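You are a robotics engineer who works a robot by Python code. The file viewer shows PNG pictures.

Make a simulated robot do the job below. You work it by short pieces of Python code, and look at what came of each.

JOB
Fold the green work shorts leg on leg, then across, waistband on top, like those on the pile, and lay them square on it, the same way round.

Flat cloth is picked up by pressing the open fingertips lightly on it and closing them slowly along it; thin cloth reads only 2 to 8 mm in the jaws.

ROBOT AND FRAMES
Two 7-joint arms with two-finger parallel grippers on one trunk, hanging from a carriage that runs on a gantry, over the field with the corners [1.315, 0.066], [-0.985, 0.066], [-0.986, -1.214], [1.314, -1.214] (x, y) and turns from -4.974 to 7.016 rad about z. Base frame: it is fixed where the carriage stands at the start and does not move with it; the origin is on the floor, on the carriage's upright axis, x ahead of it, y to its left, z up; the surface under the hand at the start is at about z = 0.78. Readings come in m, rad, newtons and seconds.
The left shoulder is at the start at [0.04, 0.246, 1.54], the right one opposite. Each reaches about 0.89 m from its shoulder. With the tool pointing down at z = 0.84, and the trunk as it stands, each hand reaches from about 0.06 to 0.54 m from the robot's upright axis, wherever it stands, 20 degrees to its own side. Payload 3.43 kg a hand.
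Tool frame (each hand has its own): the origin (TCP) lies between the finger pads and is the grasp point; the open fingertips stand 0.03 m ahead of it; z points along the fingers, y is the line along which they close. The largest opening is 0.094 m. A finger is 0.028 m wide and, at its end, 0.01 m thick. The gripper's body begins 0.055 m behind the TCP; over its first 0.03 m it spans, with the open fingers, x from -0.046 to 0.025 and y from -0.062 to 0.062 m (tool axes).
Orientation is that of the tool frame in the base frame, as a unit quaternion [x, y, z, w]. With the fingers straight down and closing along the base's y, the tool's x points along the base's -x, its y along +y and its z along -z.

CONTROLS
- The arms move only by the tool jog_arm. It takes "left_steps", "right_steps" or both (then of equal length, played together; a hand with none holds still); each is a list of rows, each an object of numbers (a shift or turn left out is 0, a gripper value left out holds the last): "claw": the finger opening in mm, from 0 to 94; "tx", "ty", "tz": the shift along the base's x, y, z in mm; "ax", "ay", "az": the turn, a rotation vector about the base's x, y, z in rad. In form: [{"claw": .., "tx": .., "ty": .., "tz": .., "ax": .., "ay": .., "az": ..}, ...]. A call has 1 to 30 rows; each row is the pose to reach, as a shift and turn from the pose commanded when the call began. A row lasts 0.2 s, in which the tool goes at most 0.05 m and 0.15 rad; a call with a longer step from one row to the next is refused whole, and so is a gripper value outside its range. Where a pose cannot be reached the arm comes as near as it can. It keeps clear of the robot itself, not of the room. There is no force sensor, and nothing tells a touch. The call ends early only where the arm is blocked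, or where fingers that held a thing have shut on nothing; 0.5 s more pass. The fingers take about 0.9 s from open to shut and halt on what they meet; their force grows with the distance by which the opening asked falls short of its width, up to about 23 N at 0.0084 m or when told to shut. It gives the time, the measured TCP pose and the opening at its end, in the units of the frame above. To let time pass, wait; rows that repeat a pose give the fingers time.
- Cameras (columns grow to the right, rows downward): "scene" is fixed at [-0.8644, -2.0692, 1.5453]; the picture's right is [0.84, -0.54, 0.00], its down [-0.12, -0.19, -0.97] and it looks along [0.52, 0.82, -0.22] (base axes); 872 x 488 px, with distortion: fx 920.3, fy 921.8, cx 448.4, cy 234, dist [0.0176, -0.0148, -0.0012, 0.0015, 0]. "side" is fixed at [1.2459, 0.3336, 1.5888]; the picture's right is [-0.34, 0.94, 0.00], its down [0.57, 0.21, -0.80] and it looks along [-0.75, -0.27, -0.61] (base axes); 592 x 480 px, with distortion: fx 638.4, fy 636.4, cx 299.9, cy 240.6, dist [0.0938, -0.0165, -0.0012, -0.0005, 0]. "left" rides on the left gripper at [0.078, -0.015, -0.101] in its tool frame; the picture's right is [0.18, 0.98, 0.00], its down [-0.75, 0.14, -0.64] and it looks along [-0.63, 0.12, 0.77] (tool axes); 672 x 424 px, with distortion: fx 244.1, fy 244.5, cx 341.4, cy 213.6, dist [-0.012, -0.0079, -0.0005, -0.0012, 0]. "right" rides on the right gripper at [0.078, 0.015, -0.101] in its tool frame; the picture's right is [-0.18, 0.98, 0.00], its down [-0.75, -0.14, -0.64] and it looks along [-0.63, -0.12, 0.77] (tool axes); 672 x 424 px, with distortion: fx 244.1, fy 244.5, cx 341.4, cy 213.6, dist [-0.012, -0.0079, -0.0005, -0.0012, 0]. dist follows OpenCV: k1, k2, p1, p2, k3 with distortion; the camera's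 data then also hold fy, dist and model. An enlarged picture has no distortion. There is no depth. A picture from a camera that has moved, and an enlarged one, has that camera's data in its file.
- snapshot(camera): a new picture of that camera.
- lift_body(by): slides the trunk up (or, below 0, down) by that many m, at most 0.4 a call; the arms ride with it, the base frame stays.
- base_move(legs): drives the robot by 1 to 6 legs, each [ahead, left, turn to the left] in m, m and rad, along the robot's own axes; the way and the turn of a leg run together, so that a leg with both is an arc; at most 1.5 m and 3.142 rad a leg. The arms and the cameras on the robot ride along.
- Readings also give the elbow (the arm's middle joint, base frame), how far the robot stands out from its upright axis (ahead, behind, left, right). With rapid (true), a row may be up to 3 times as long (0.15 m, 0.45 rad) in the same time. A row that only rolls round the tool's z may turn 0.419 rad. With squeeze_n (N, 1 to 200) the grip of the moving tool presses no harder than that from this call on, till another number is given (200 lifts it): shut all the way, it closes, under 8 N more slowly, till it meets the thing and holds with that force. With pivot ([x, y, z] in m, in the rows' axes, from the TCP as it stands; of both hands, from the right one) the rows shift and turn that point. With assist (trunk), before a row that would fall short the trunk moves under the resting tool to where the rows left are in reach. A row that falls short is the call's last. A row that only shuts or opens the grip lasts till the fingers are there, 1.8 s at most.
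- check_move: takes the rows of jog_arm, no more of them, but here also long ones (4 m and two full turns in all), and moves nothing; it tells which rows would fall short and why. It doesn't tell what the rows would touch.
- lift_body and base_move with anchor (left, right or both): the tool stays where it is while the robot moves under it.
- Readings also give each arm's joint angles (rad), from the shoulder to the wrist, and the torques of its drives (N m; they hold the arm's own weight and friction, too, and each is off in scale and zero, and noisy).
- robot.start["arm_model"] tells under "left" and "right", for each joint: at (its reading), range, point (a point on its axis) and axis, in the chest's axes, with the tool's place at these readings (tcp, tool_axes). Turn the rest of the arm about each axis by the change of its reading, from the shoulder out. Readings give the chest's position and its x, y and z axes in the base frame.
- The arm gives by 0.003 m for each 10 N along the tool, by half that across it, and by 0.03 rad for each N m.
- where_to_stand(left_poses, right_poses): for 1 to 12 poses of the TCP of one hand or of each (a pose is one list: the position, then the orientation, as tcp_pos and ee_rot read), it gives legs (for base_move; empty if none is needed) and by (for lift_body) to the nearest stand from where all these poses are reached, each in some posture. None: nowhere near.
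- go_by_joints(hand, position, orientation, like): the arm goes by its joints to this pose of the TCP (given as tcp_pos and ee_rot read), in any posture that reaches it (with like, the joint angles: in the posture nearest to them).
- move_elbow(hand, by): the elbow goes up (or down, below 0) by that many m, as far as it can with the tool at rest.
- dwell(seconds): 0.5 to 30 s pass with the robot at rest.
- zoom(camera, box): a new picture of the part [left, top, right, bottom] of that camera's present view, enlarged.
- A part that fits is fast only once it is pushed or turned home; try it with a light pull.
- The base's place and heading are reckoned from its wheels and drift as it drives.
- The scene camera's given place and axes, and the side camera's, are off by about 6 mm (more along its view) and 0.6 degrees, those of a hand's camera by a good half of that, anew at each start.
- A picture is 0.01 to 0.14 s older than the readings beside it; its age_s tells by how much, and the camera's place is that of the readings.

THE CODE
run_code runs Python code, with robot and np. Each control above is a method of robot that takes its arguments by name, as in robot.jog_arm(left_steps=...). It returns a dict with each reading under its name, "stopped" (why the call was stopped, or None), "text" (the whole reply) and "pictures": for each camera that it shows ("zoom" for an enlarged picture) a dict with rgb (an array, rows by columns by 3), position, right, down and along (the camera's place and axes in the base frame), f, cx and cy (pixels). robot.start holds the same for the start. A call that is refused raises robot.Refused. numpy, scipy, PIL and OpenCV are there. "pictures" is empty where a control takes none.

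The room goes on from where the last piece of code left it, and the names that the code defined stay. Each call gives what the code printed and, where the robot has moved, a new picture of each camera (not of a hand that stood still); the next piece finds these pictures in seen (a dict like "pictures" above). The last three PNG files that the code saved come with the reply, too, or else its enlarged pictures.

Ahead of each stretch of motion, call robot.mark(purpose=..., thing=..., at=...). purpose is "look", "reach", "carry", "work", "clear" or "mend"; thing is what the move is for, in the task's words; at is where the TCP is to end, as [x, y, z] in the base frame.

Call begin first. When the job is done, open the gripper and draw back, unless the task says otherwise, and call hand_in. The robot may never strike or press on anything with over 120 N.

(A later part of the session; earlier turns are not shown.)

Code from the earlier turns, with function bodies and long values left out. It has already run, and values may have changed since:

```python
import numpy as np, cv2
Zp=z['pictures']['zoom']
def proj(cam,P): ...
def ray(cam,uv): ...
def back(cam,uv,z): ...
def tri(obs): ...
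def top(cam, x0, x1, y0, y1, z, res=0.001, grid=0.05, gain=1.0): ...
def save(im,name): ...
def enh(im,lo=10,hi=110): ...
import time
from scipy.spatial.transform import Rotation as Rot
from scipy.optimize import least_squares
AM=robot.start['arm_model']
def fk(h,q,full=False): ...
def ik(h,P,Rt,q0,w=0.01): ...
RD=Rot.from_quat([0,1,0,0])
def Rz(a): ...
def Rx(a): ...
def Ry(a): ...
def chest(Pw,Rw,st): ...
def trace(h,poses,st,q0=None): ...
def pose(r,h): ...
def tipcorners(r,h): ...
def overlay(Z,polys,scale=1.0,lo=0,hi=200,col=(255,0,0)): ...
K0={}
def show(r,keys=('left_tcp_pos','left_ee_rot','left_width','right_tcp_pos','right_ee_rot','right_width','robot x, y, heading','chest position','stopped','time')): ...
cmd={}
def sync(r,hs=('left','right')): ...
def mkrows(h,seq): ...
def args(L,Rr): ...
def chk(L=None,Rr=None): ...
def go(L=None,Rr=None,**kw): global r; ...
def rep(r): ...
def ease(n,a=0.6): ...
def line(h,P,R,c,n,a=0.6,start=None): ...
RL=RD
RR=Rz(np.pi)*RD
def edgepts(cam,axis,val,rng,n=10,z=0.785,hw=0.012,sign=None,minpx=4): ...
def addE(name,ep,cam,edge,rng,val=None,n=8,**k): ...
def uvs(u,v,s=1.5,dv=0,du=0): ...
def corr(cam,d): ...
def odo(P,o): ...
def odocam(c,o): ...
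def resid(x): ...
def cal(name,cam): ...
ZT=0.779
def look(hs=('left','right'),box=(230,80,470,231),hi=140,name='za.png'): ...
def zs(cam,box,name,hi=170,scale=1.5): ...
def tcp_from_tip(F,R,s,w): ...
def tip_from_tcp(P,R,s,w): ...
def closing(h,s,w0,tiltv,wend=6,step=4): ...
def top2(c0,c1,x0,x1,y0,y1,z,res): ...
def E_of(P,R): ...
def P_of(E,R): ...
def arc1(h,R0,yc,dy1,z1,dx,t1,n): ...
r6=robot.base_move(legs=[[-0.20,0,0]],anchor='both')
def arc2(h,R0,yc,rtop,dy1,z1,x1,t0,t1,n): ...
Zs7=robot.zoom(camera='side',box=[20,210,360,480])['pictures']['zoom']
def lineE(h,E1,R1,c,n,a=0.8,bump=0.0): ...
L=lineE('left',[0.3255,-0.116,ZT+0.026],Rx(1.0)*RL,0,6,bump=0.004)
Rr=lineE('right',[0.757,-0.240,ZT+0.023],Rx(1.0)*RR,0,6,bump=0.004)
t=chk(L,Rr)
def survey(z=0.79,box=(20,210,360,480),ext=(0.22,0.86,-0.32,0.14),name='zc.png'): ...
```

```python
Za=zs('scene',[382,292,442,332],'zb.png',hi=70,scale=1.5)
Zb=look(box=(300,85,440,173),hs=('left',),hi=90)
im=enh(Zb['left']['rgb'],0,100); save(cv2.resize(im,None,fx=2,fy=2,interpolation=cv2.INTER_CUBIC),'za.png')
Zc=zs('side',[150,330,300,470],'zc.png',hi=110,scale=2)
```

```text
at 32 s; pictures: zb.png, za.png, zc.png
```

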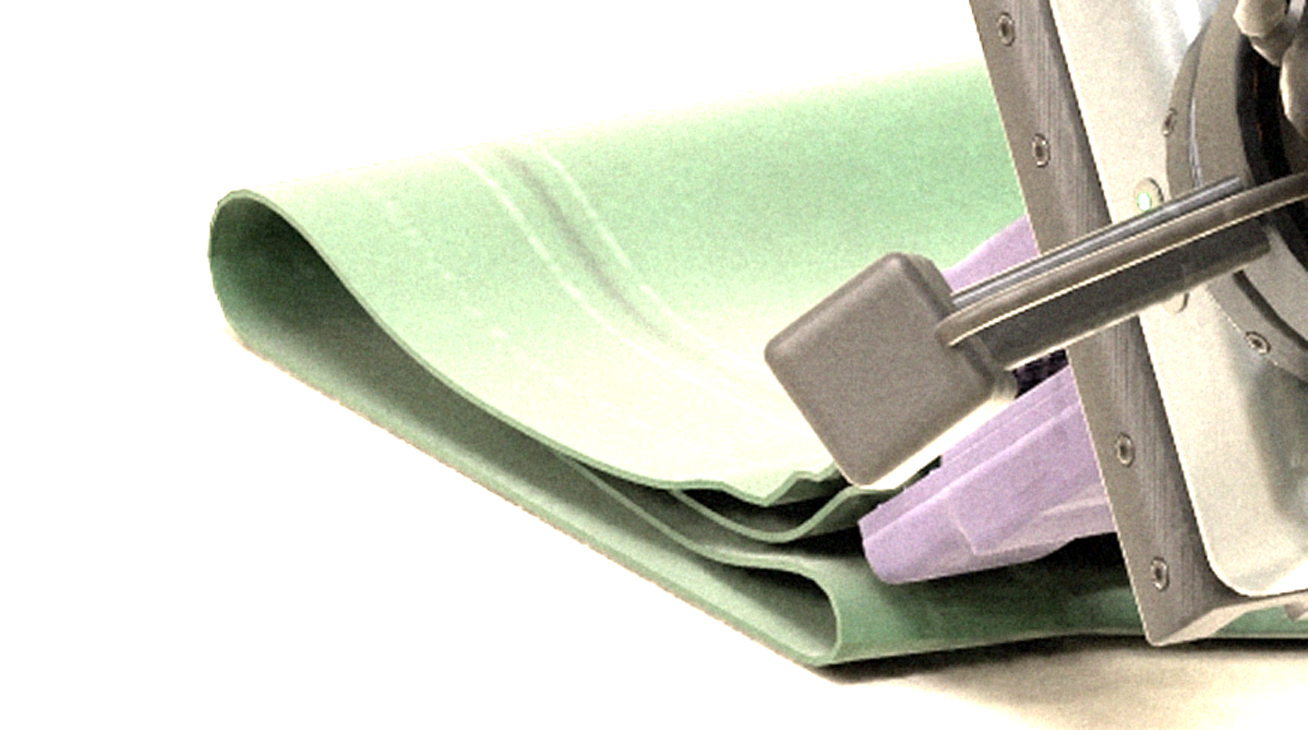

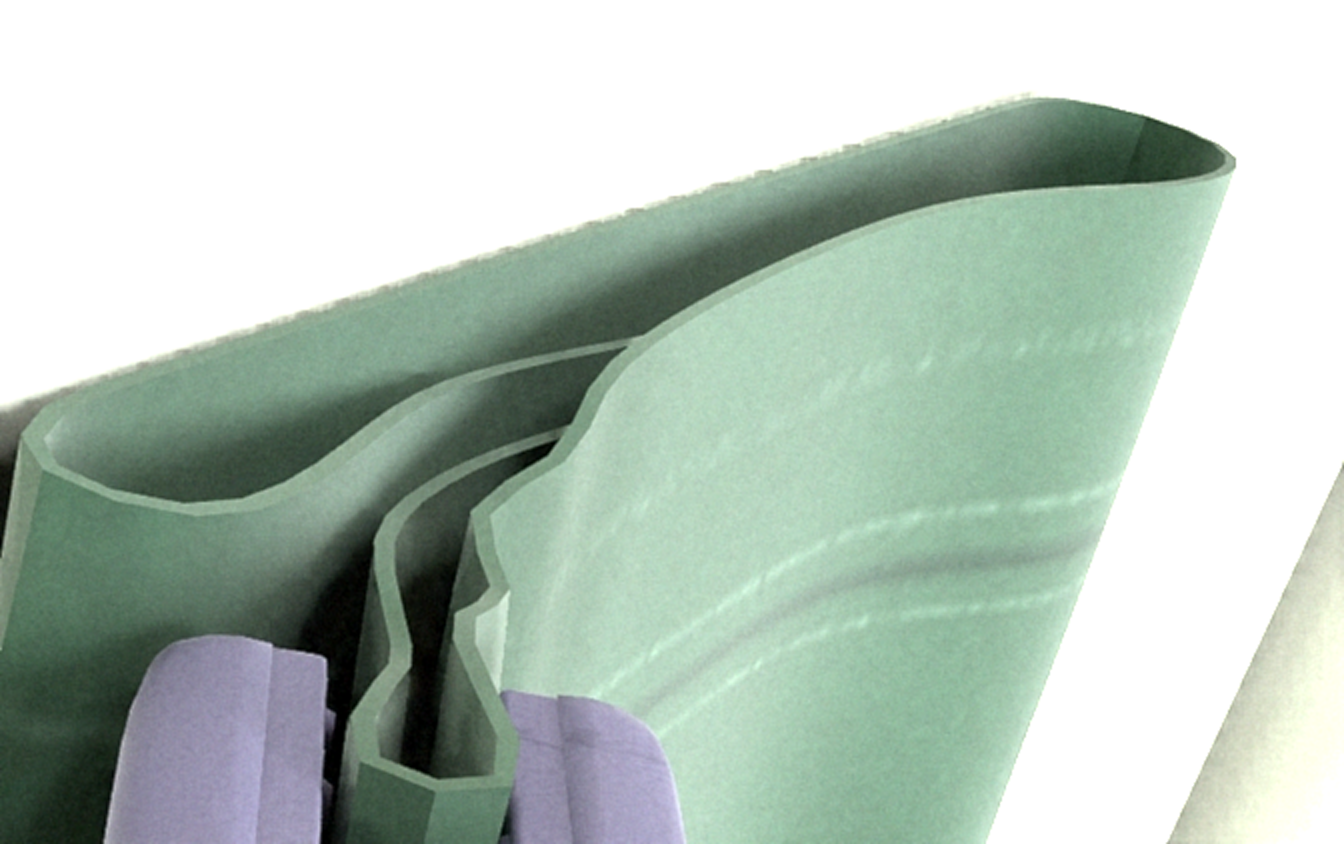

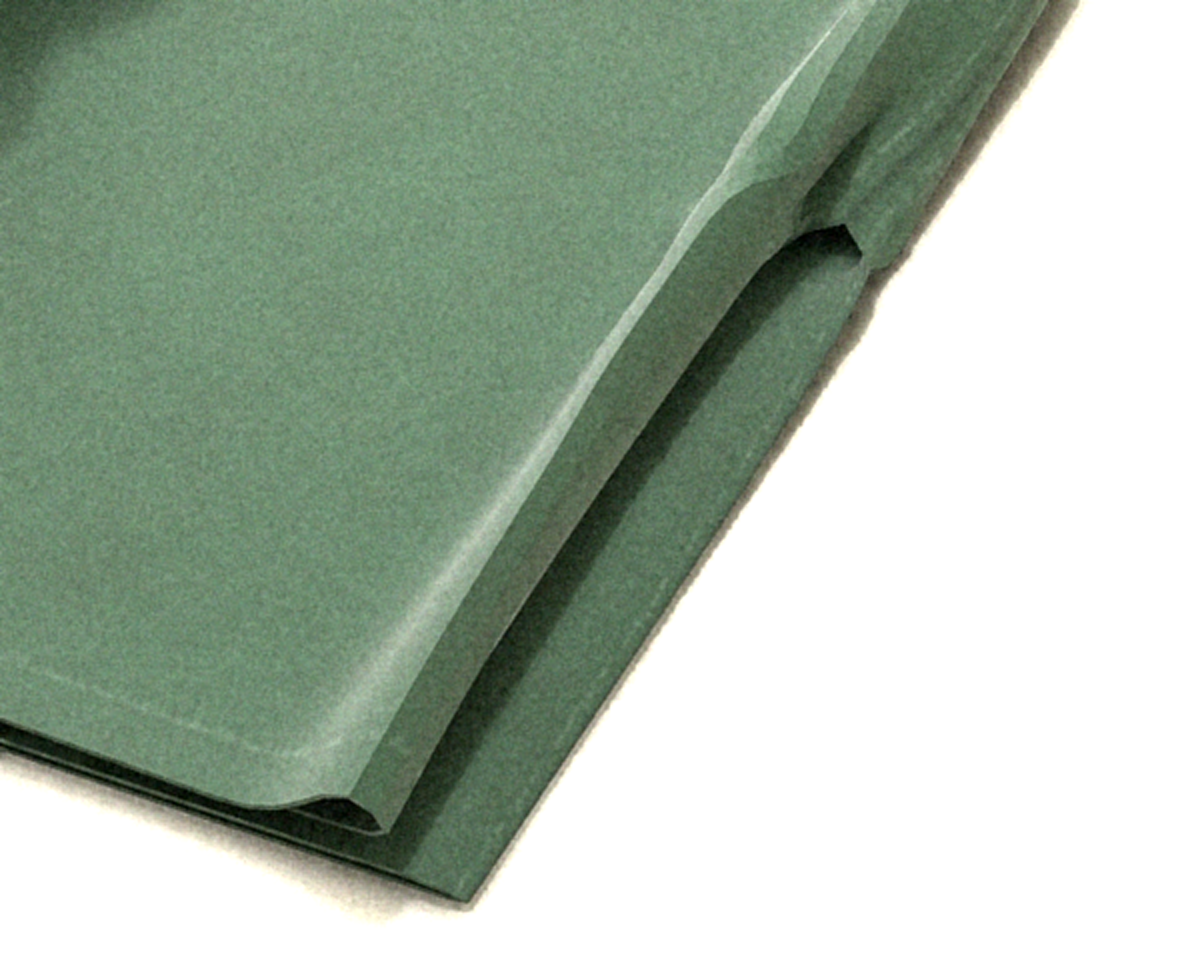

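```python
def release(h,s,w0,w1,backv,nopen=4,nback=5,R1=None):
    # s: side (tool y) of the finger that stays still while opening
    P,R,_=cmd[h]; F=tip_from_tcp(P,R,s,w0); seq=[]; prev=w0
    for w in np.linspace(w0,w1,nopen+1)[1:]:
        seq.append((tcp_from_tip(F,R,s,prev),R,w)); prev=w
    Pb=tcp_from_tip(F,R,s,w1); seq.append((Pb,R,w1))
    if nback: seq+=line(h,Pb+np.array(backv),R if R1 is None else R1,w1,nback,0.8,start=(Pb,R,w1))
    return seq
L=release('left',-1,8.7,40,[0,-0.055,0.035])
robot.mark(purpose='clear',thing='waist corner of the green work shorts',at=[float(v) for v in L[-1][0]])
r9=go(L,None)
Za=zs('scene',[380,285,470,340],'zb.png',hi=110,scale=1.5)
Zb=look(box=(260,60,460,186),hs=('left',),hi=110); save(cv2.resize(enh(Zb['left']['rgb'],0,110),None,fx=2,fy=2,interpolation=cv2.INTER_CUBIC),'za.png')
Zs9=survey()
```

```text
t 38.8 stopped None chest [ 0.5449 -0.39    1.4607]
left [ 0.3251 -0.1881  0.8698] err mm [-0.4 -0.3  0.4] rot err [-0.001  0.001 -0.002] w 39.5
   q [-0.6   0.59 -0.91  1.72  0.93 -0.08 -1.09] tau [-4.67  4.37 -1.77  3.29  0.87  1.01 -0.07]
right [ 0.7568 -0.2653  0.8184] err mm [-0.2 -0.1  0.2] rot err [-0.003  0.002  0.001] w 8.4
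   q [-0.36  0.56 -1.43  1.37  1.27 -0.12 -0.81] tau [-3.09  3.6  -1.77  3.73  1.48  0.43  0.09]
["left joints allow a turn about the tool's z of: [2.094, -4.712]"]
at 39 s; pictures: scene, left, side, zb.png, za.png, zc.png
```

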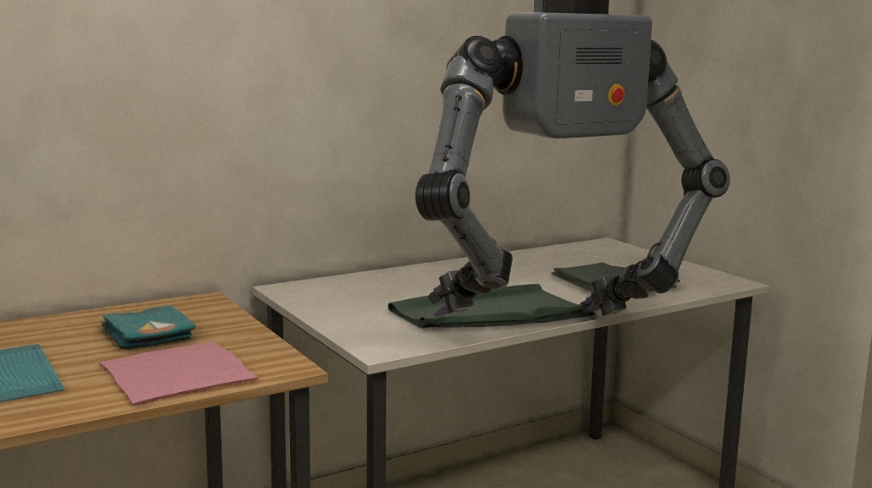

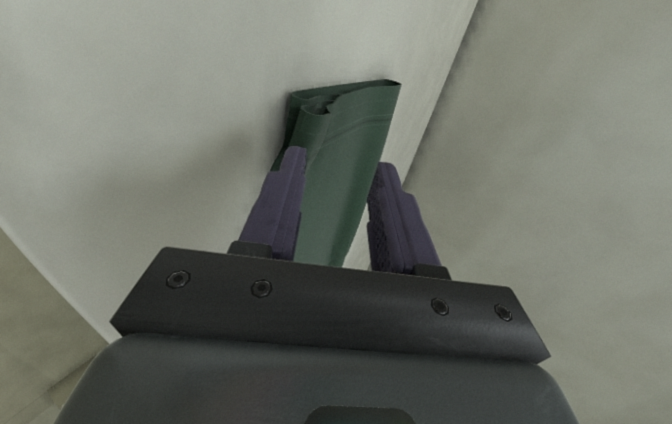

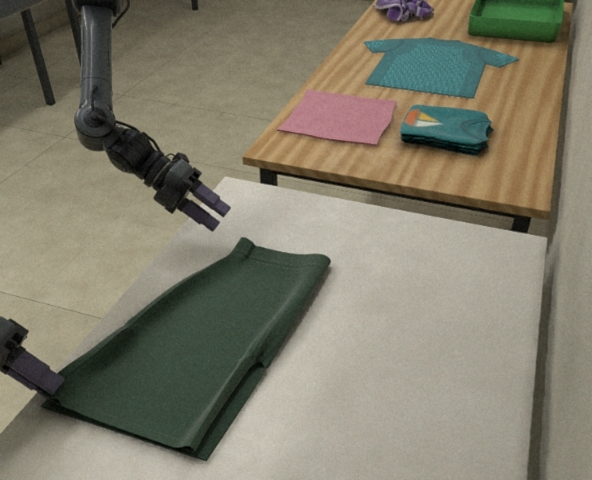

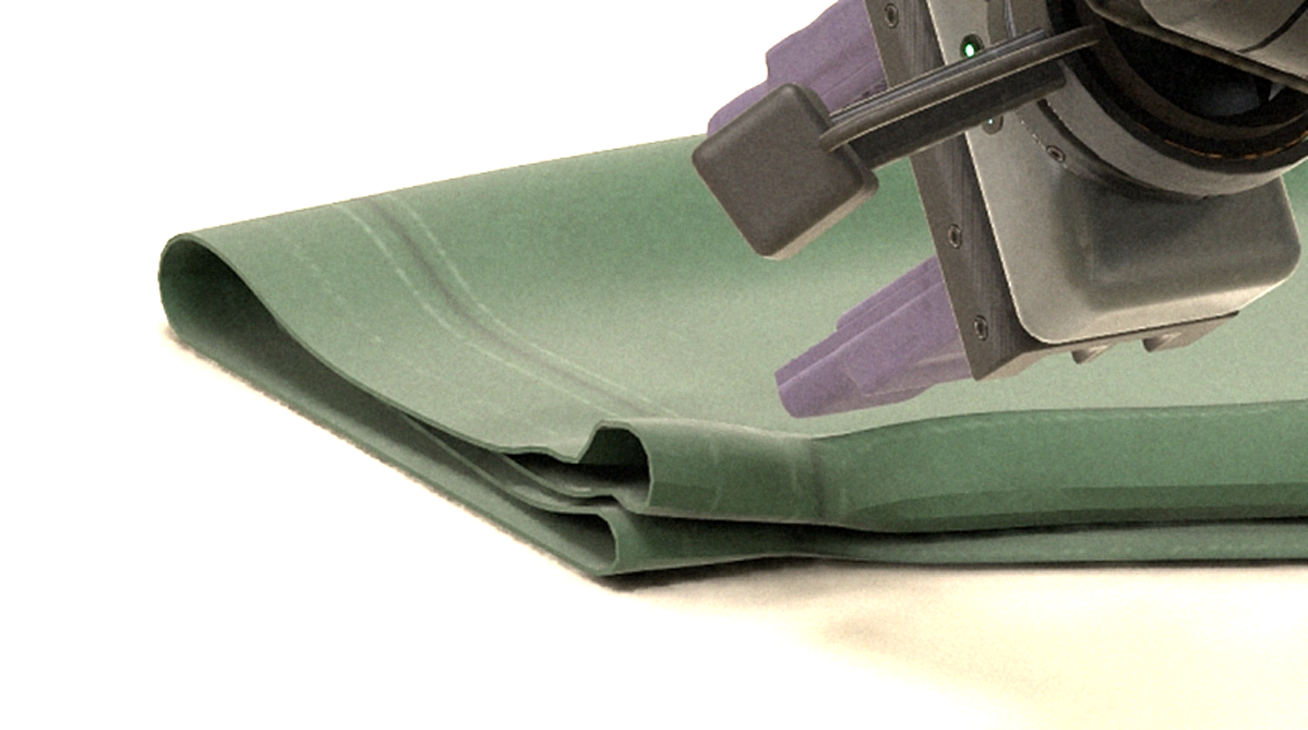

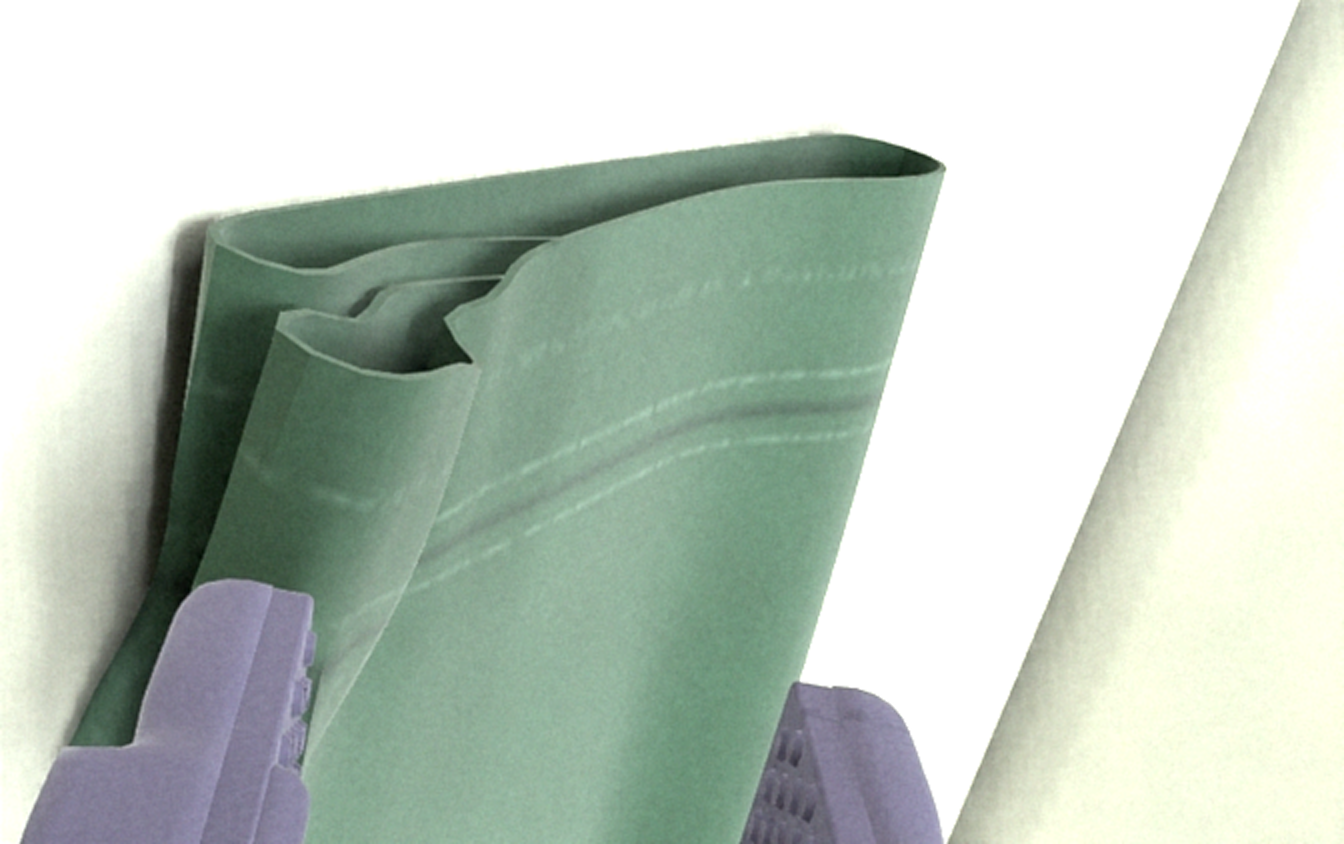

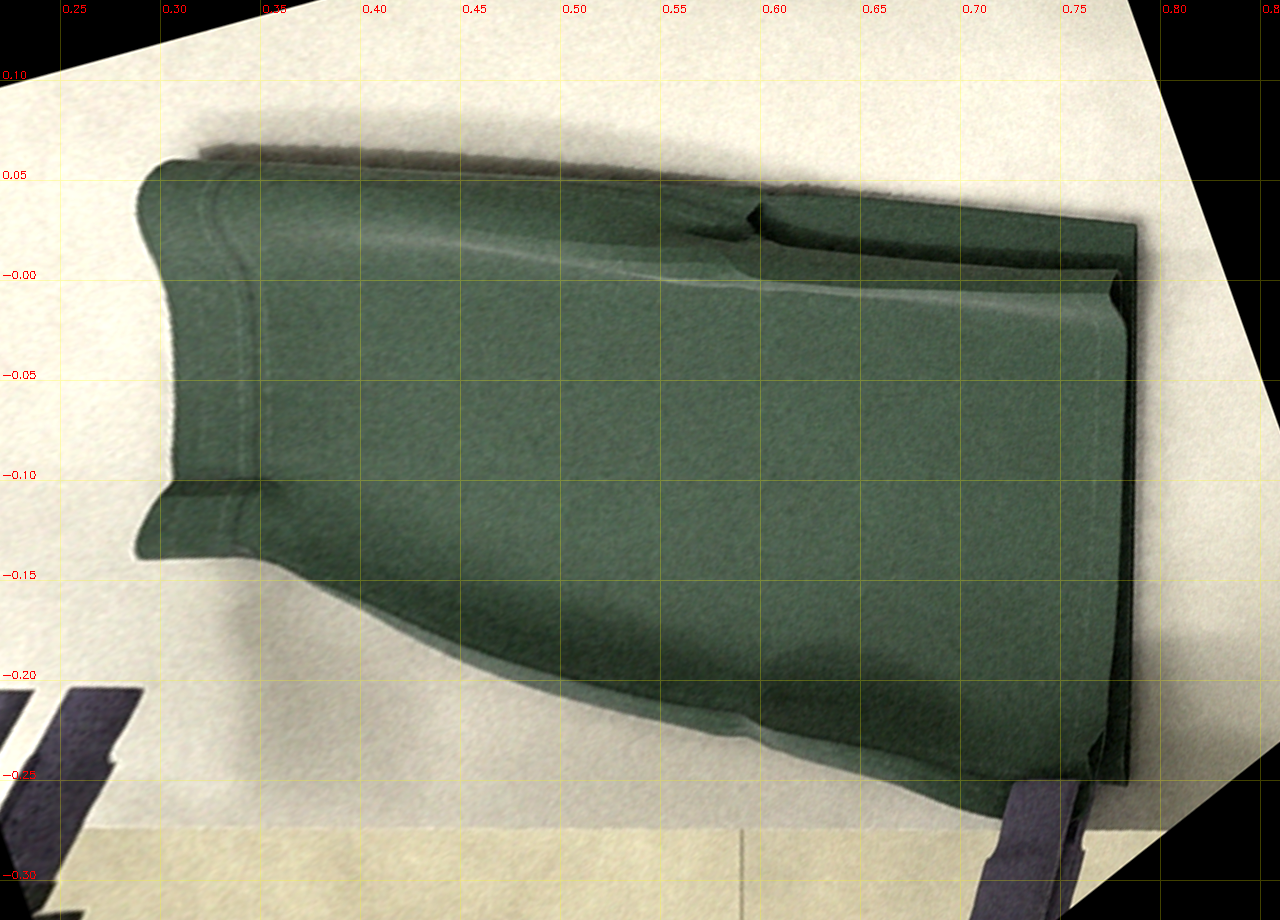

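```python
def backx(cam,uv,x,ax=0):
    d=ray(cam,uv); return cam['position']+d*(x-cam['position'][ax])/d[ax]
cl=cal('left',Zb['left']); cs=cal('scene',Za)
for nm,a,b in (('bottom seam',(215,225),(597,575)),('kink',(445,318),(578,459)),('top roll',(473,365),(598,428)),('roll outer',(280,320),(650,512)),('fold top',(943,168),(178,235))):
    P,e=tri([(cl,uvs(*a,2)),(cs,uvs(*b))]); print(nm,np.round(P,4),np.round(e[0],4))
pts=[(215,225),(400,192),(600,160),(780,137),(840,134),(900,147),(943,168),(915,176),(780,183),(680,201),(560,238),(520,262),(490,295),(445,318),(473,362),(400,375),(330,357),(280,320),(300,310),(355,316),(385,287),(430,279),(500,276)]
Q=np.array([backx(cl,uvs(*p,2),0.303) for p in pts]); sL=np.r_[0,np.cumsum(np.linalg.norm(np.diff(Q,axis=0),axis=1))]
for p,q,s_ in zip(pts,Q,sL): print(p,np.round(q[1:]-[0,ZT],3),round(s_,3))
Zc=zs('side',[130,230,280,350],'zc.png',hi=110,scale=2)
Zd=zs('scene',[420,290,560,335],'zb.png',hi=100,scale=1.5)
Ze=zs('side',[40,300,190,420],'za.png',hi=110,scale=2)
```

```text
bottom seam [ 0.302  -0.1255  0.7824] 0.0013
kink [ 0.3116 -0.1004  0.7974] 0.0007
top roll [ 0.3147 -0.1028  0.8039] 0.0007
roll outer [ 0.3074 -0.1334  0.7973] 0.0002
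fold top [0.3063 0.0535 0.8022] 0.0004
(215, 225) [-0.126  0.003] 0.0
(400, 192) [-0.091  0.002] 0.035
(600, 160) [-0.042  0.003] 0.085
(780, 137) [0.015 0.006] 0.141
(840, 134) [0.034 0.009] 0.161
(900, 147) [0.04  0.018] 0.172
(943, 168) [0.034 0.029] 0.184
(915, 176) [0.02  0.029] 0.199
(780, 183) [-0.018  0.022] 0.237
(680, 201) [-0.048  0.02 ] 0.268
(560, 238) [-0.085  0.023] 0.305
(520, 262) [-0.1    0.027] 0.32
(490, 295) [-0.114  0.032] 0.335
(445, 318) [-0.126  0.034] 0.347
(473, 362) [-0.134  0.044] 0.36
(400, 375) [-0.145  0.042] 0.37
(330, 357) [-0.147  0.036] 0.377
(280, 320) [-0.144  0.027] 0.387
(300, 310) [-0.139  0.026] 0.391
(355, 316) [-0.135  0.029] 0.397
(385, 287) [-0.124  0.025] 0.409
(430, 279) [-0.117  0.026] 0.416
(500, 276) [-0.107  0.029] 0.427
at 39 s; pictures: zc.png, zb.png, za.png
```

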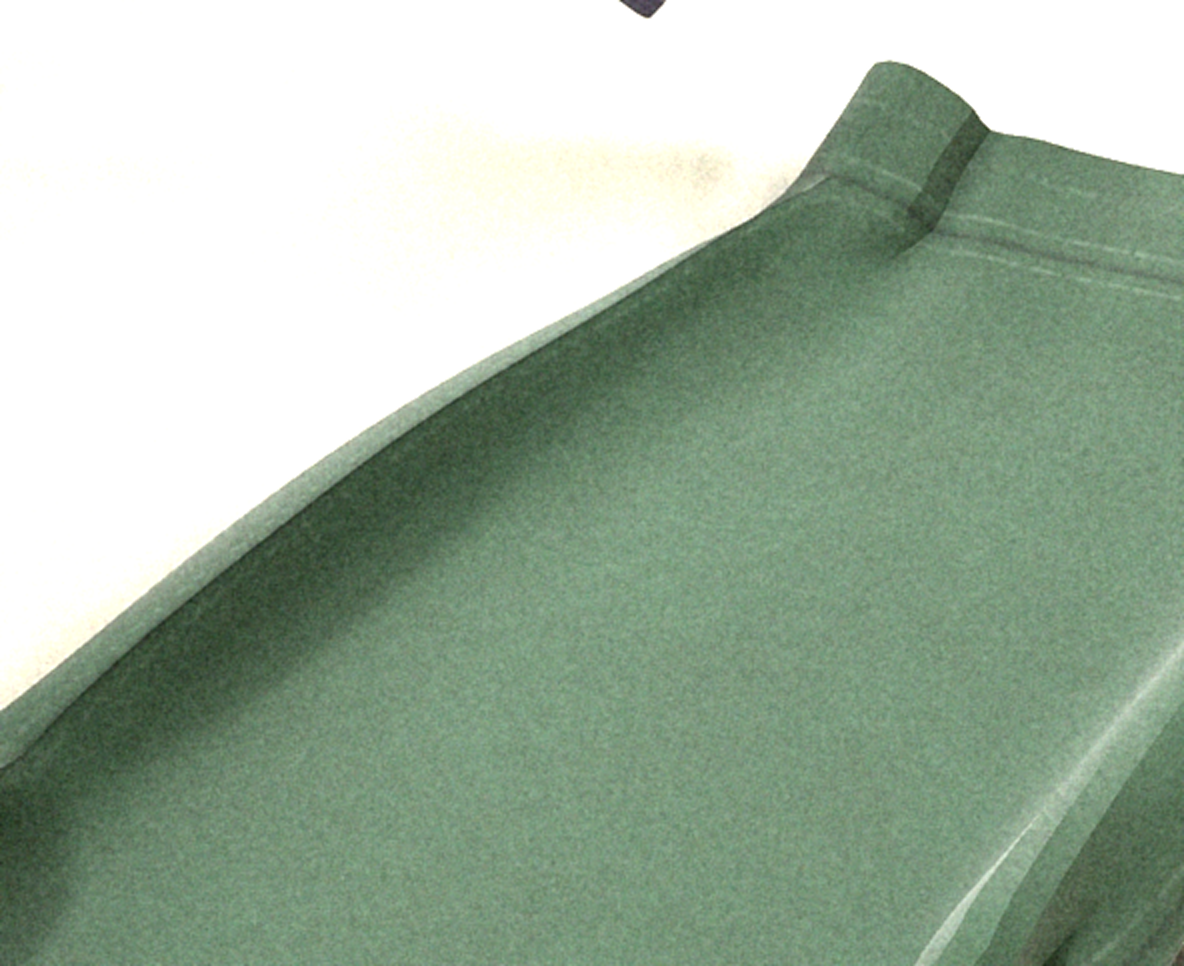

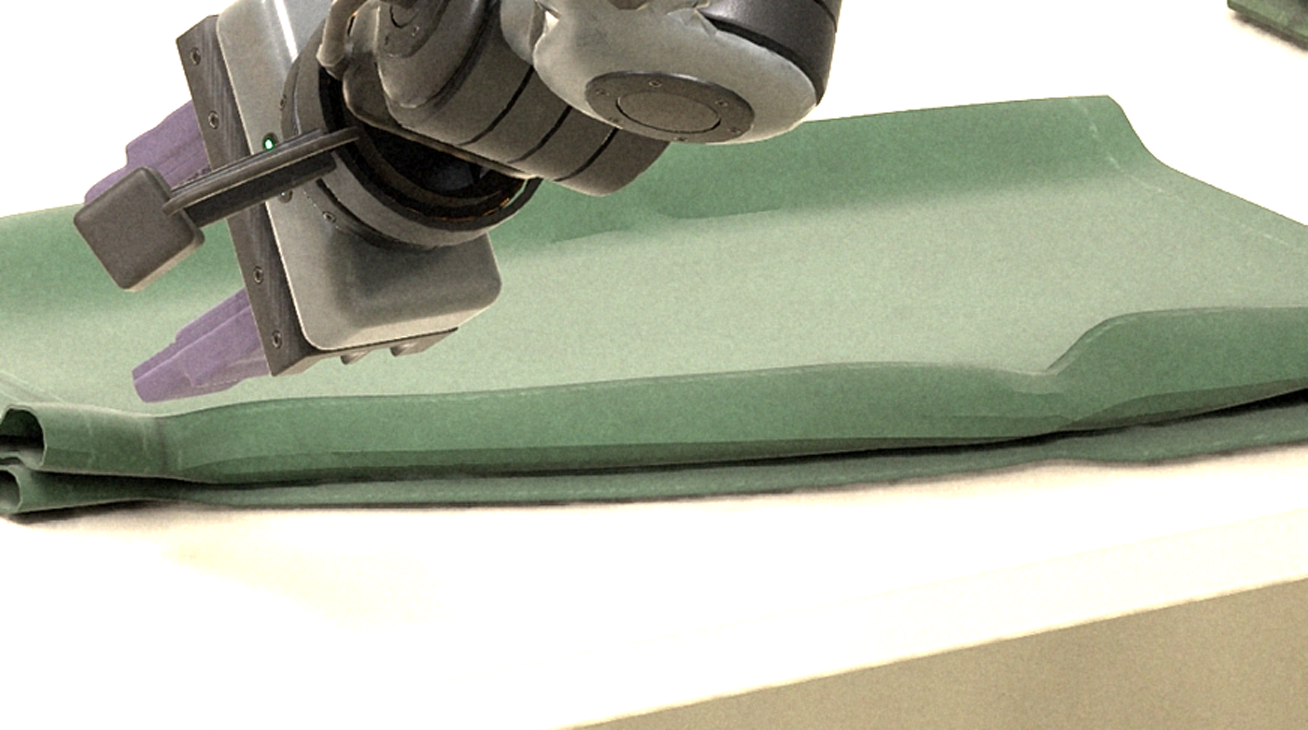

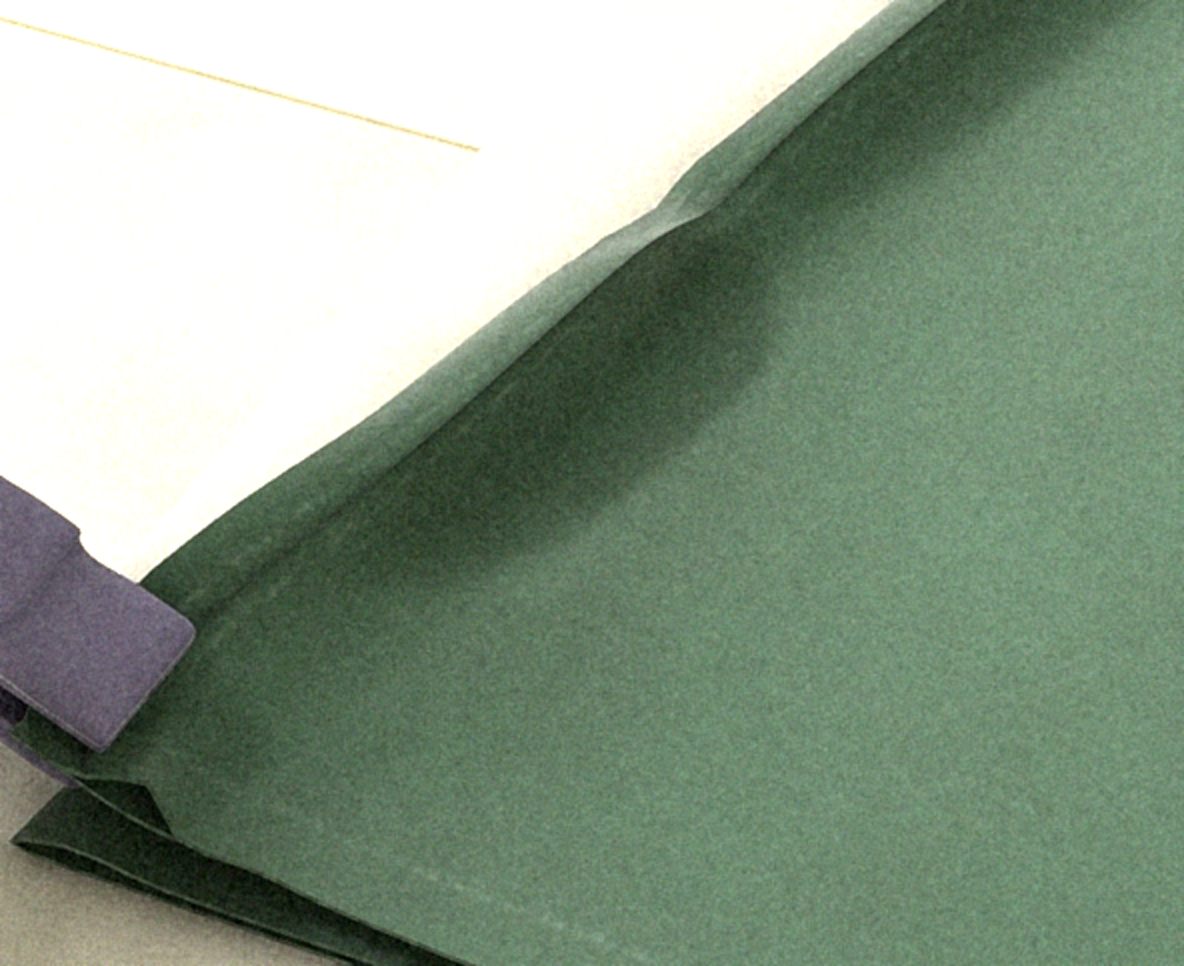

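```python
Rr=release('right',1,8.4,44,[0,-0.06,0.03])
robot.mark(purpose='clear',thing='hem corner of the green work shorts',at=[float(v) for v in Rr[-1][0]])
r10=go(None,Rr)
Za=zs('scene',[380,275,610,345],'zb.png',hi=130,scale=1.5)
Zb=look(box=(200,40,460,204),hs=('right',),hi=110); save(cv2.resize(enh(Zb['right']['rgb'],0,110),None,fx=2,fy=2,interpolation=cv2.INTER_CUBIC),'za.png')
Zs10=survey()
```

```text
t 46.0 stopped None chest [ 0.545  -0.39    1.4598]
left [ 0.3254 -0.188   0.8695] err mm [-0.1 -0.2  0.1] rot err [-0.001  0.001 -0.002] w 39.5
   q [-0.6   0.59 -0.91  1.72  0.93 -0.08 -1.09] tau [-4.71  3.98 -1.79  3.    0.73  0.98  0.02]
right [ 0.7569 -0.3153  0.8634] err mm [-0.1  0.3  0.2] rot err [ 0.002 -0.002 -0.001] w 44.2
   q [-0.63  0.59 -1.2   1.56  1.22  0.06 -0.98] tau [-5.16  2.93 -2.75  3.75  1.06  0.71  0.17]
["right joints allow a turn about the tool's z of: [4.712, -2.094]"]
at 46 s; pictures: scene, right, side, zb.png, za.png, zc.png
```

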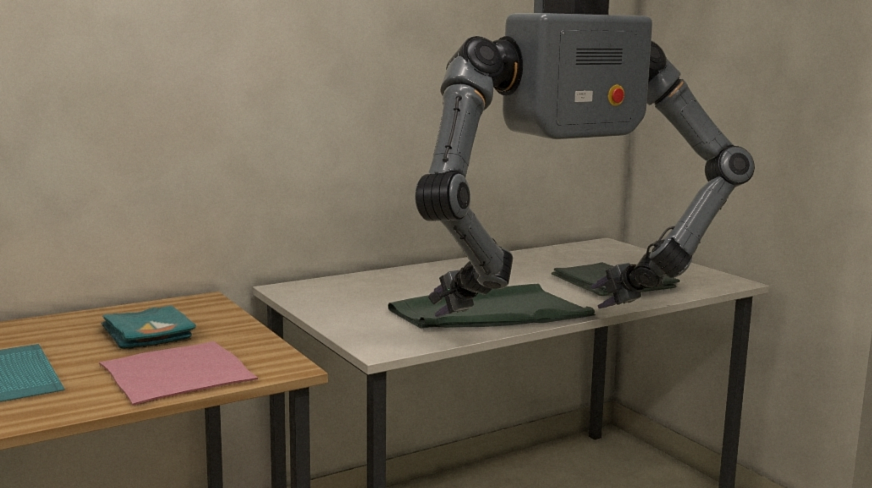

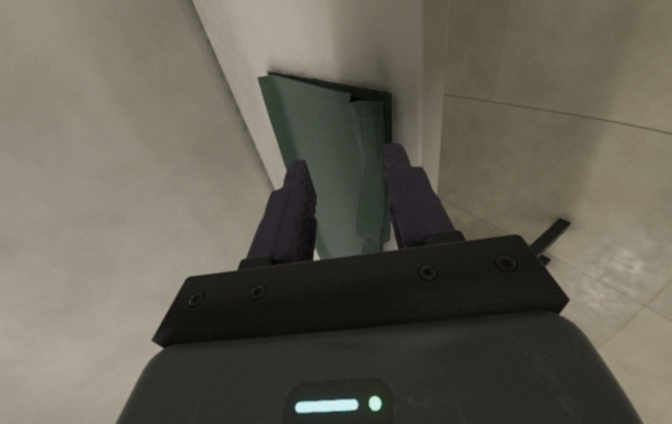

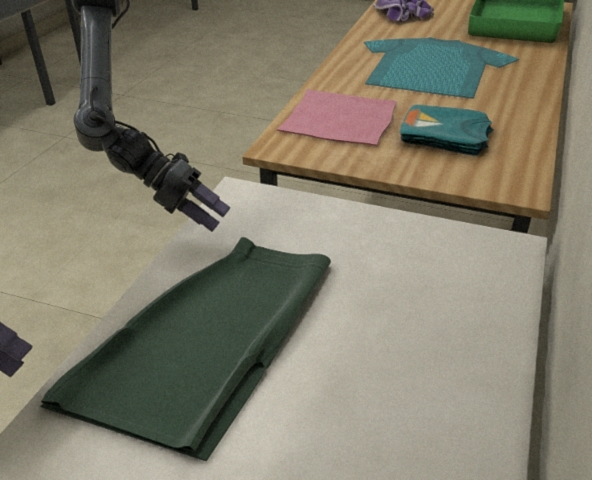

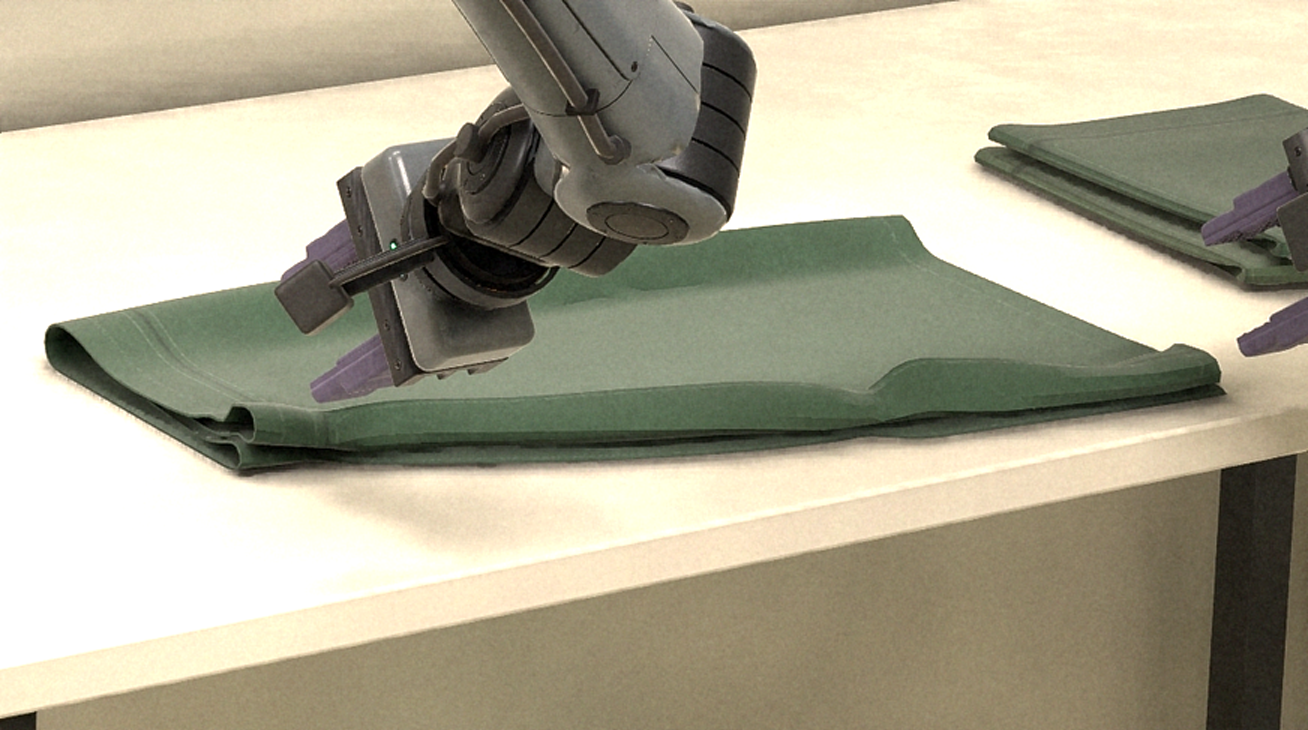

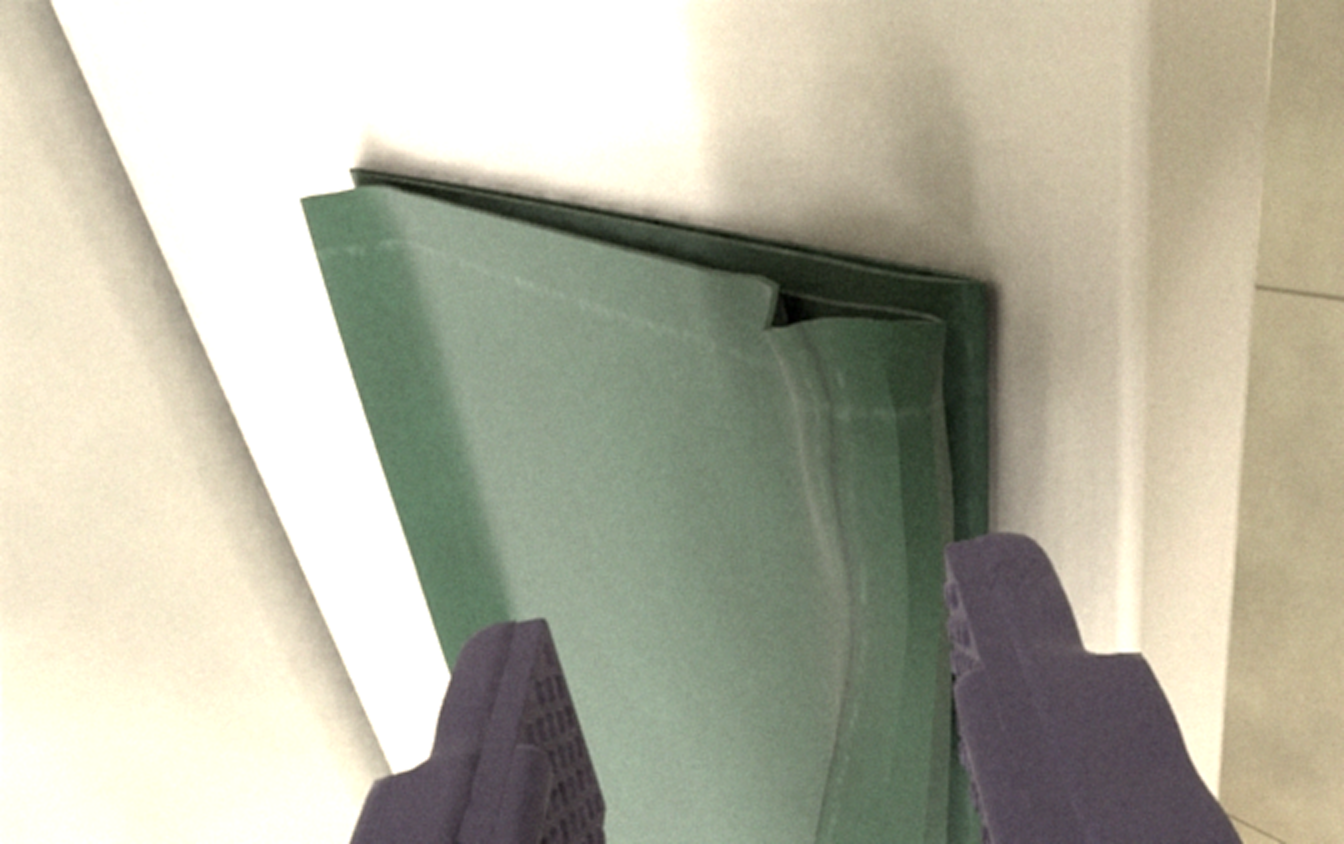

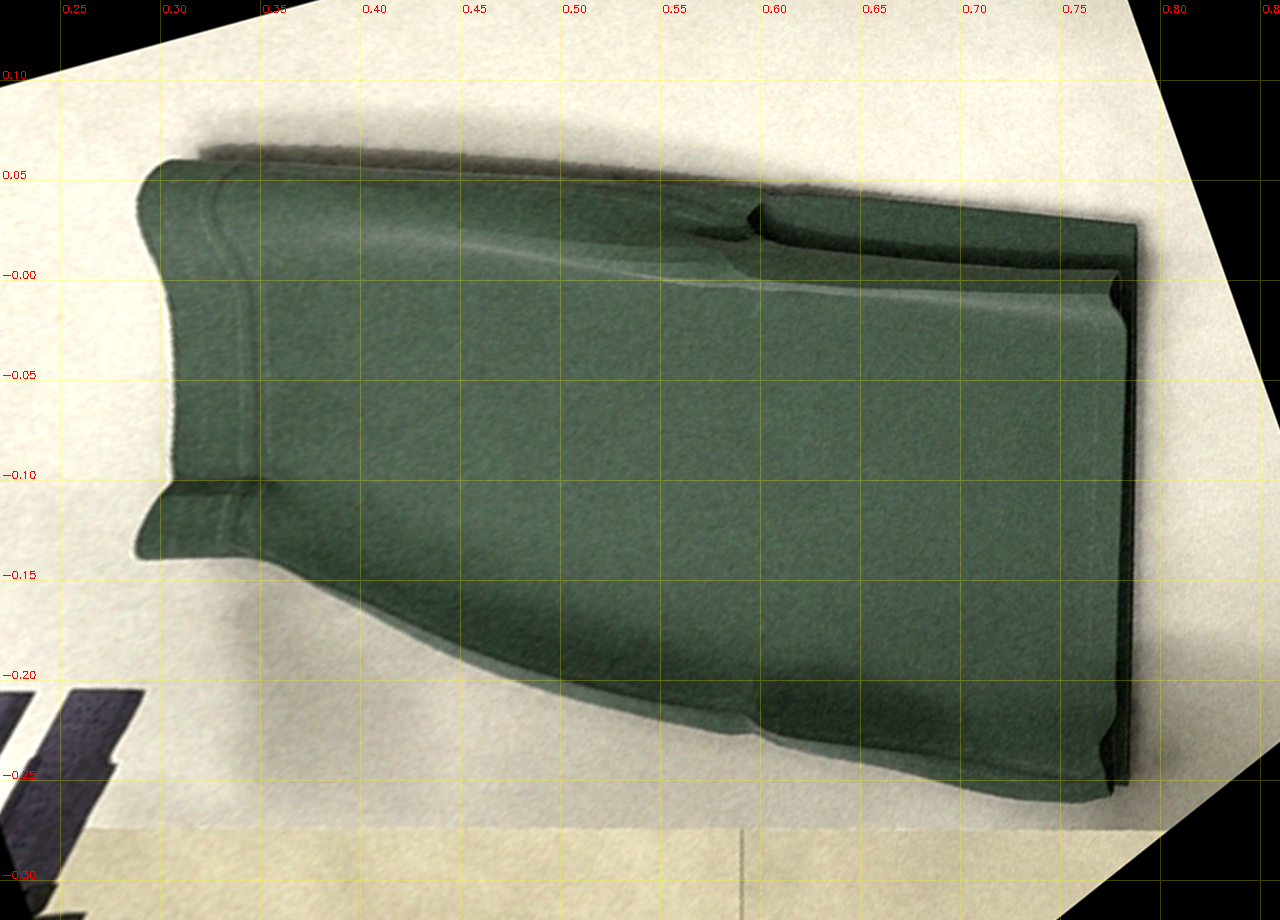

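```python
cp=cal('scene',Zp)
# pile corners picked in the first enlarged picture (Zp)
pk={'top waist/mid corner (side top)':(77,181),'top waist/mid (side bottom)':(76,191),'low waist/mid':(62,210),'top fold/mid corner':(358,296),'low fold/mid corner':(325,322),'top fold/outer':(762,247),'low fold/outer':(743,279),'waist outer':(343,147),'hem outer top':(549,166),'hem outer low':(585,172)}
for k,p in pk.items():
    print(k,[np.round(back(cp,p,z)[:2],3).tolist() for z in (0.785,0.795,0.805,0.815)])
print('right cam, start: pile corners',np.round(back(cal('right',K0['r_a']),uvs(506,1165,dv=633),0.785),3),np.round(back(cal('right',K0['r_a']),uvs(515,1140,dv=633),0.805),3))
print(tri([(cal('right',K0['r_a']),uvs(505,1160,dv=633)),(cp,(322,322))]))
print(tri([(cal('right',K0['r_a']),uvs(514,1141,dv=633)),(cp,(355,296))]))
save(top(cp,0.85,1.35,-0.25,0.25,0.81,0.0005,gain=1.8),'za.png')
```

```text
top waist/mid corner (side top) [[0.979, 0.172], [0.955, 0.143], [0.931, 0.114], [0.907, 0.085]]
top waist/mid (side bottom) [[0.965, 0.155], [0.941, 0.126], [0.917, 0.097], [0.893, 0.068]]
low waist/mid [[0.931, 0.126], [0.907, 0.097], [0.884, 0.069], [0.861, 0.04]]
top fold/mid corner [[0.963, -0.092], [0.939, -0.118], [0.915, -0.144], [0.891, -0.169]]
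low fold/mid corner [[0.913, -0.121], [0.89, -0.147], [0.867, -0.172], [0.844, -0.197]]
top fold/outer [[1.235, -0.129], [1.208, -0.154], [1.181, -0.179], [1.153, -0.204]]
low fold/outer [[1.176, -0.171], [1.15, -0.196], [1.123, -0.22], [1.097, -0.245]]
waist outer [[1.174, 0.158], [1.148, 0.129], [1.121, 0.1], [1.095, 0.071]]
hem outer top [[1.255, 0.064], [1.227, 0.036], [1.2, 0.008], [1.172, -0.02]]
hem outer low [[1.264, 0.043], [1.237, 0.015], [1.209, -0.012], [1.181, -0.04]]
right cam, start: pile corners [ 0.937 -0.143  0.785] [ 0.884 -0.131  0.805]
(array([ 0.90212522, -0.13999611,  0.79813842]), [0.008997906692542293, 0.008997906692542046])
(array([ 0.90996434, -0.13595425,  0.79603806]), [0.010957850126247072, 0.010957850126246747])
at 46 s; pictures: za.png
```

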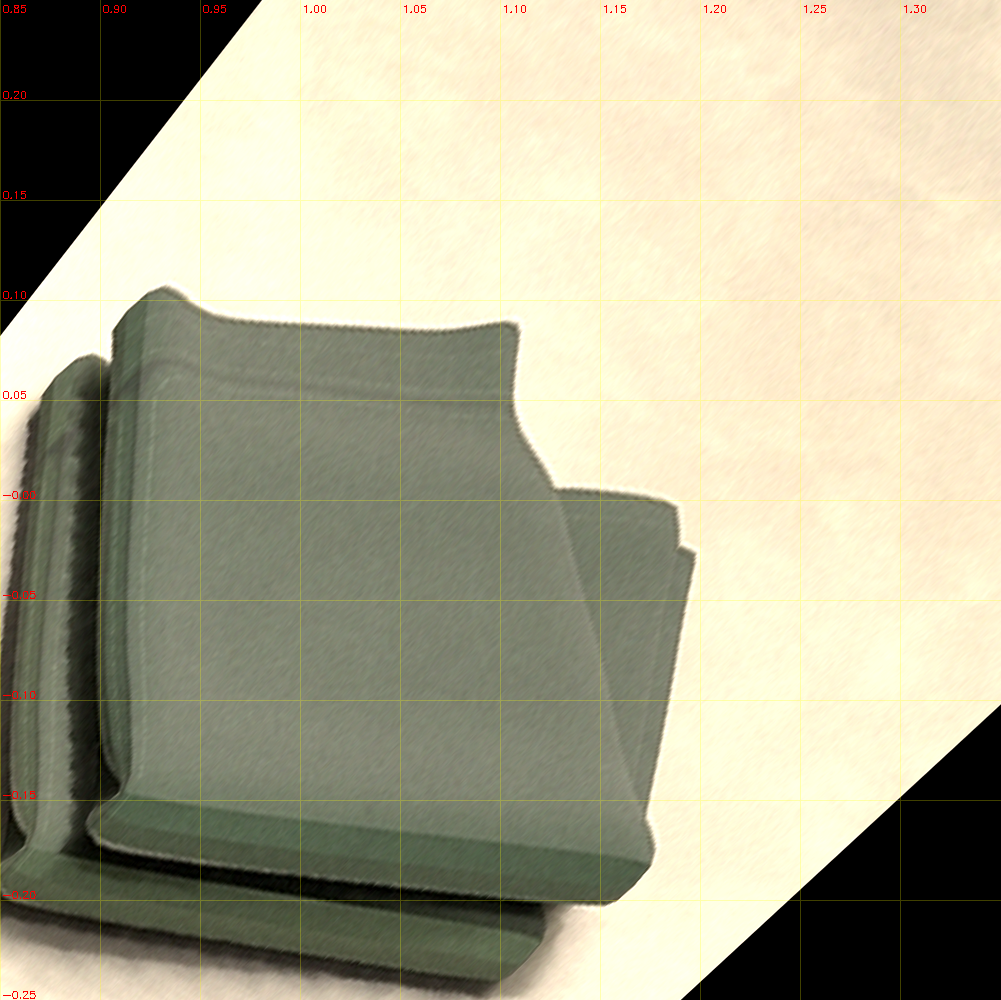

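```python
R2={'left':Rz(-np.pi/2)*RD,'right':Rz(np.pi/2)*RD}
def ik2(h,P,Rt,q0,qn,w=0.01):
    lo,hi=np.array(AM[h]['range']).T
    q0=np.clip(q0,lo+0.061,hi-0.061)
    def f(q):
        p,r_=fk(h,q)
        return np.r_[p-P,0.3*Rot.from_matrix(r_@Rt.T).as_rotvec(),w*(q-qn)*np.array([0.3,0.3,0.3,0.1,0.3,0.1,0.1])]
    s=least_squares(f,q0,bounds=(lo+0.06,hi-0.06),max_nfev=40)
    return s.x,np.linalg.norm(s.fun[:3]),np.linalg.norm(s.fun[3:6])/0.3
def path2(y,tend,tmid):
    out=[]
    for ph,t in zip(np.linspace(0,np.pi,7),[-0.15,-0.15,-0.1,tmid,(tmid+tend)/2,tend*0.9,tend]):
        R=Ry(t); out.append((np.array([0.543-0.185*np.cos(ph),y,ZT+0.01+0.17*np.sin(ph)]),R))
    return out
print(Ry(0.5).apply([0,0,-1]))
t0=time.time()
for zc in (1.46,1.54,1.60):
  for x in (0.22,0.30,0.38):
    q=np.array([0,0.2,-0.5,1.5,0,-1.2,-1.5]); es=[]
    for E,R in path2(0.033,0.7,0.1):
        Rw=R*R2['left']; p,r_=chest(P_of(E,Rw),Rw,(x,-0.035,0,zc))
        q,e,er=ik2('left',p,r_,q,q); es.append((round(e*1000),round(er,2)))
    print(zc,x,es,np.round(q,2))
print(time.time()-t0)
```

```text
[-0.47942554  0.         -0.87758256]
1.46 0.22 [(0, np.float64(0.0)), (0, np.float64(0.0)), (0, np.float64(0.0)), (0, np.float64(0.0)), (15, np.float64(0.03)), (16, np.float64(0.03)), (77, np.float64(0.16))] [ 0.78 -0.22 -0.02  0.18 -0.   -1.5  -1.35]
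1.46 0.3 [(0, np.float64(0.0)), (0, np.float64(0.0)), (2, np.float64(0.01)), (55, np.float64(0.23)), (23, np.float64(0.07)), (0, np.float64(0.0)), (35, np.float64(0.07))] [ 0.71 -0.24 -0.04  0.18  0.   -1.52 -1.33]
1.46 0.38 [(0, np.float64(0.0)), (0, np.float64(0.0)), (0, np.float64(0.0)), (40, np.float64(0.17)), (20, np.float64(0.07)), (18, np.float64(0.03)), (0, np.float64(0.0))] [ 0.51 -0.24 -0.09  0.42  0.01 -1.64 -1.32]
1.54 0.22 [(0, np.float64(0.0)), (0, np.float64(0.0)), (0, np.float64(0.0)), (0, np.float64(0.0)), (0, np.float64(0.0)), (51, np.float64(0.11)), (116, np.float64(0.23))] [ 0.7  -0.21 -0.03  0.18 -0.   -1.35 -1.36]
1.54 0.3 [(0, np.float64(0.0)), (0, np.float64(0.0)), (0, np.float64(0.0)), (0, np.float64(0.0)), (0, np.float64(0.0)), (10, np.float64(0.02)), (76, np.float64(0.15))] [ 0.64 -0.22 -0.05  0.18 -0.   -1.37 -1.35]
1.54 0.38 [(0, np.float64(0.0)), (0, np.float64(0.0)), (0, np.float64(0.0)), (0, np.float64(0.0)), (0, np.float64(0.0)), (0, np.float64(0.0)), (40, np.float64(0.08))] [ 0.56 -0.23 -0.07  0.18  0.   -1.36 -1.33]
1.6 0.22 [(0, np.float64(0.0)), (0, np.float64(0.0)), (0, np.float64(0.0)), (0, np.float64(0.0)), (0, np.float64(0.0)), (80, np.float64(0.16)), (148, np.float64(0.29))] [ 0.65 -0.19 -0.04  0.18 -0.   -1.24 -1.37]
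1.6 0.3 [(0, np.float64(0.0)), (0, np.float64(0.0)), (0, np.float64(0.0)), (0, np.float64(0.0)), (0, np.float64(0.0)), (41, np.float64(0.08)), (110, np.float64(0.21))] [ 0.58 -0.21 -0.06  0.18 -0.   -1.25 -1.36]
1.6 0.38 [(0, np.float64(0.0)), (0, np.float64(0.0)), (0, np.float64(0.0)), (0, np.float64(0.0)), (0, np.float64(0.0)), (5, np.float64(0.01)), (75, np.float64(0.15))] [ 0.5  -0.22 -0.08  0.18 -0.   -1.25 -1.34]
1.9173495769500732
at 46 s; pictures: none, as the robot has not moved
```

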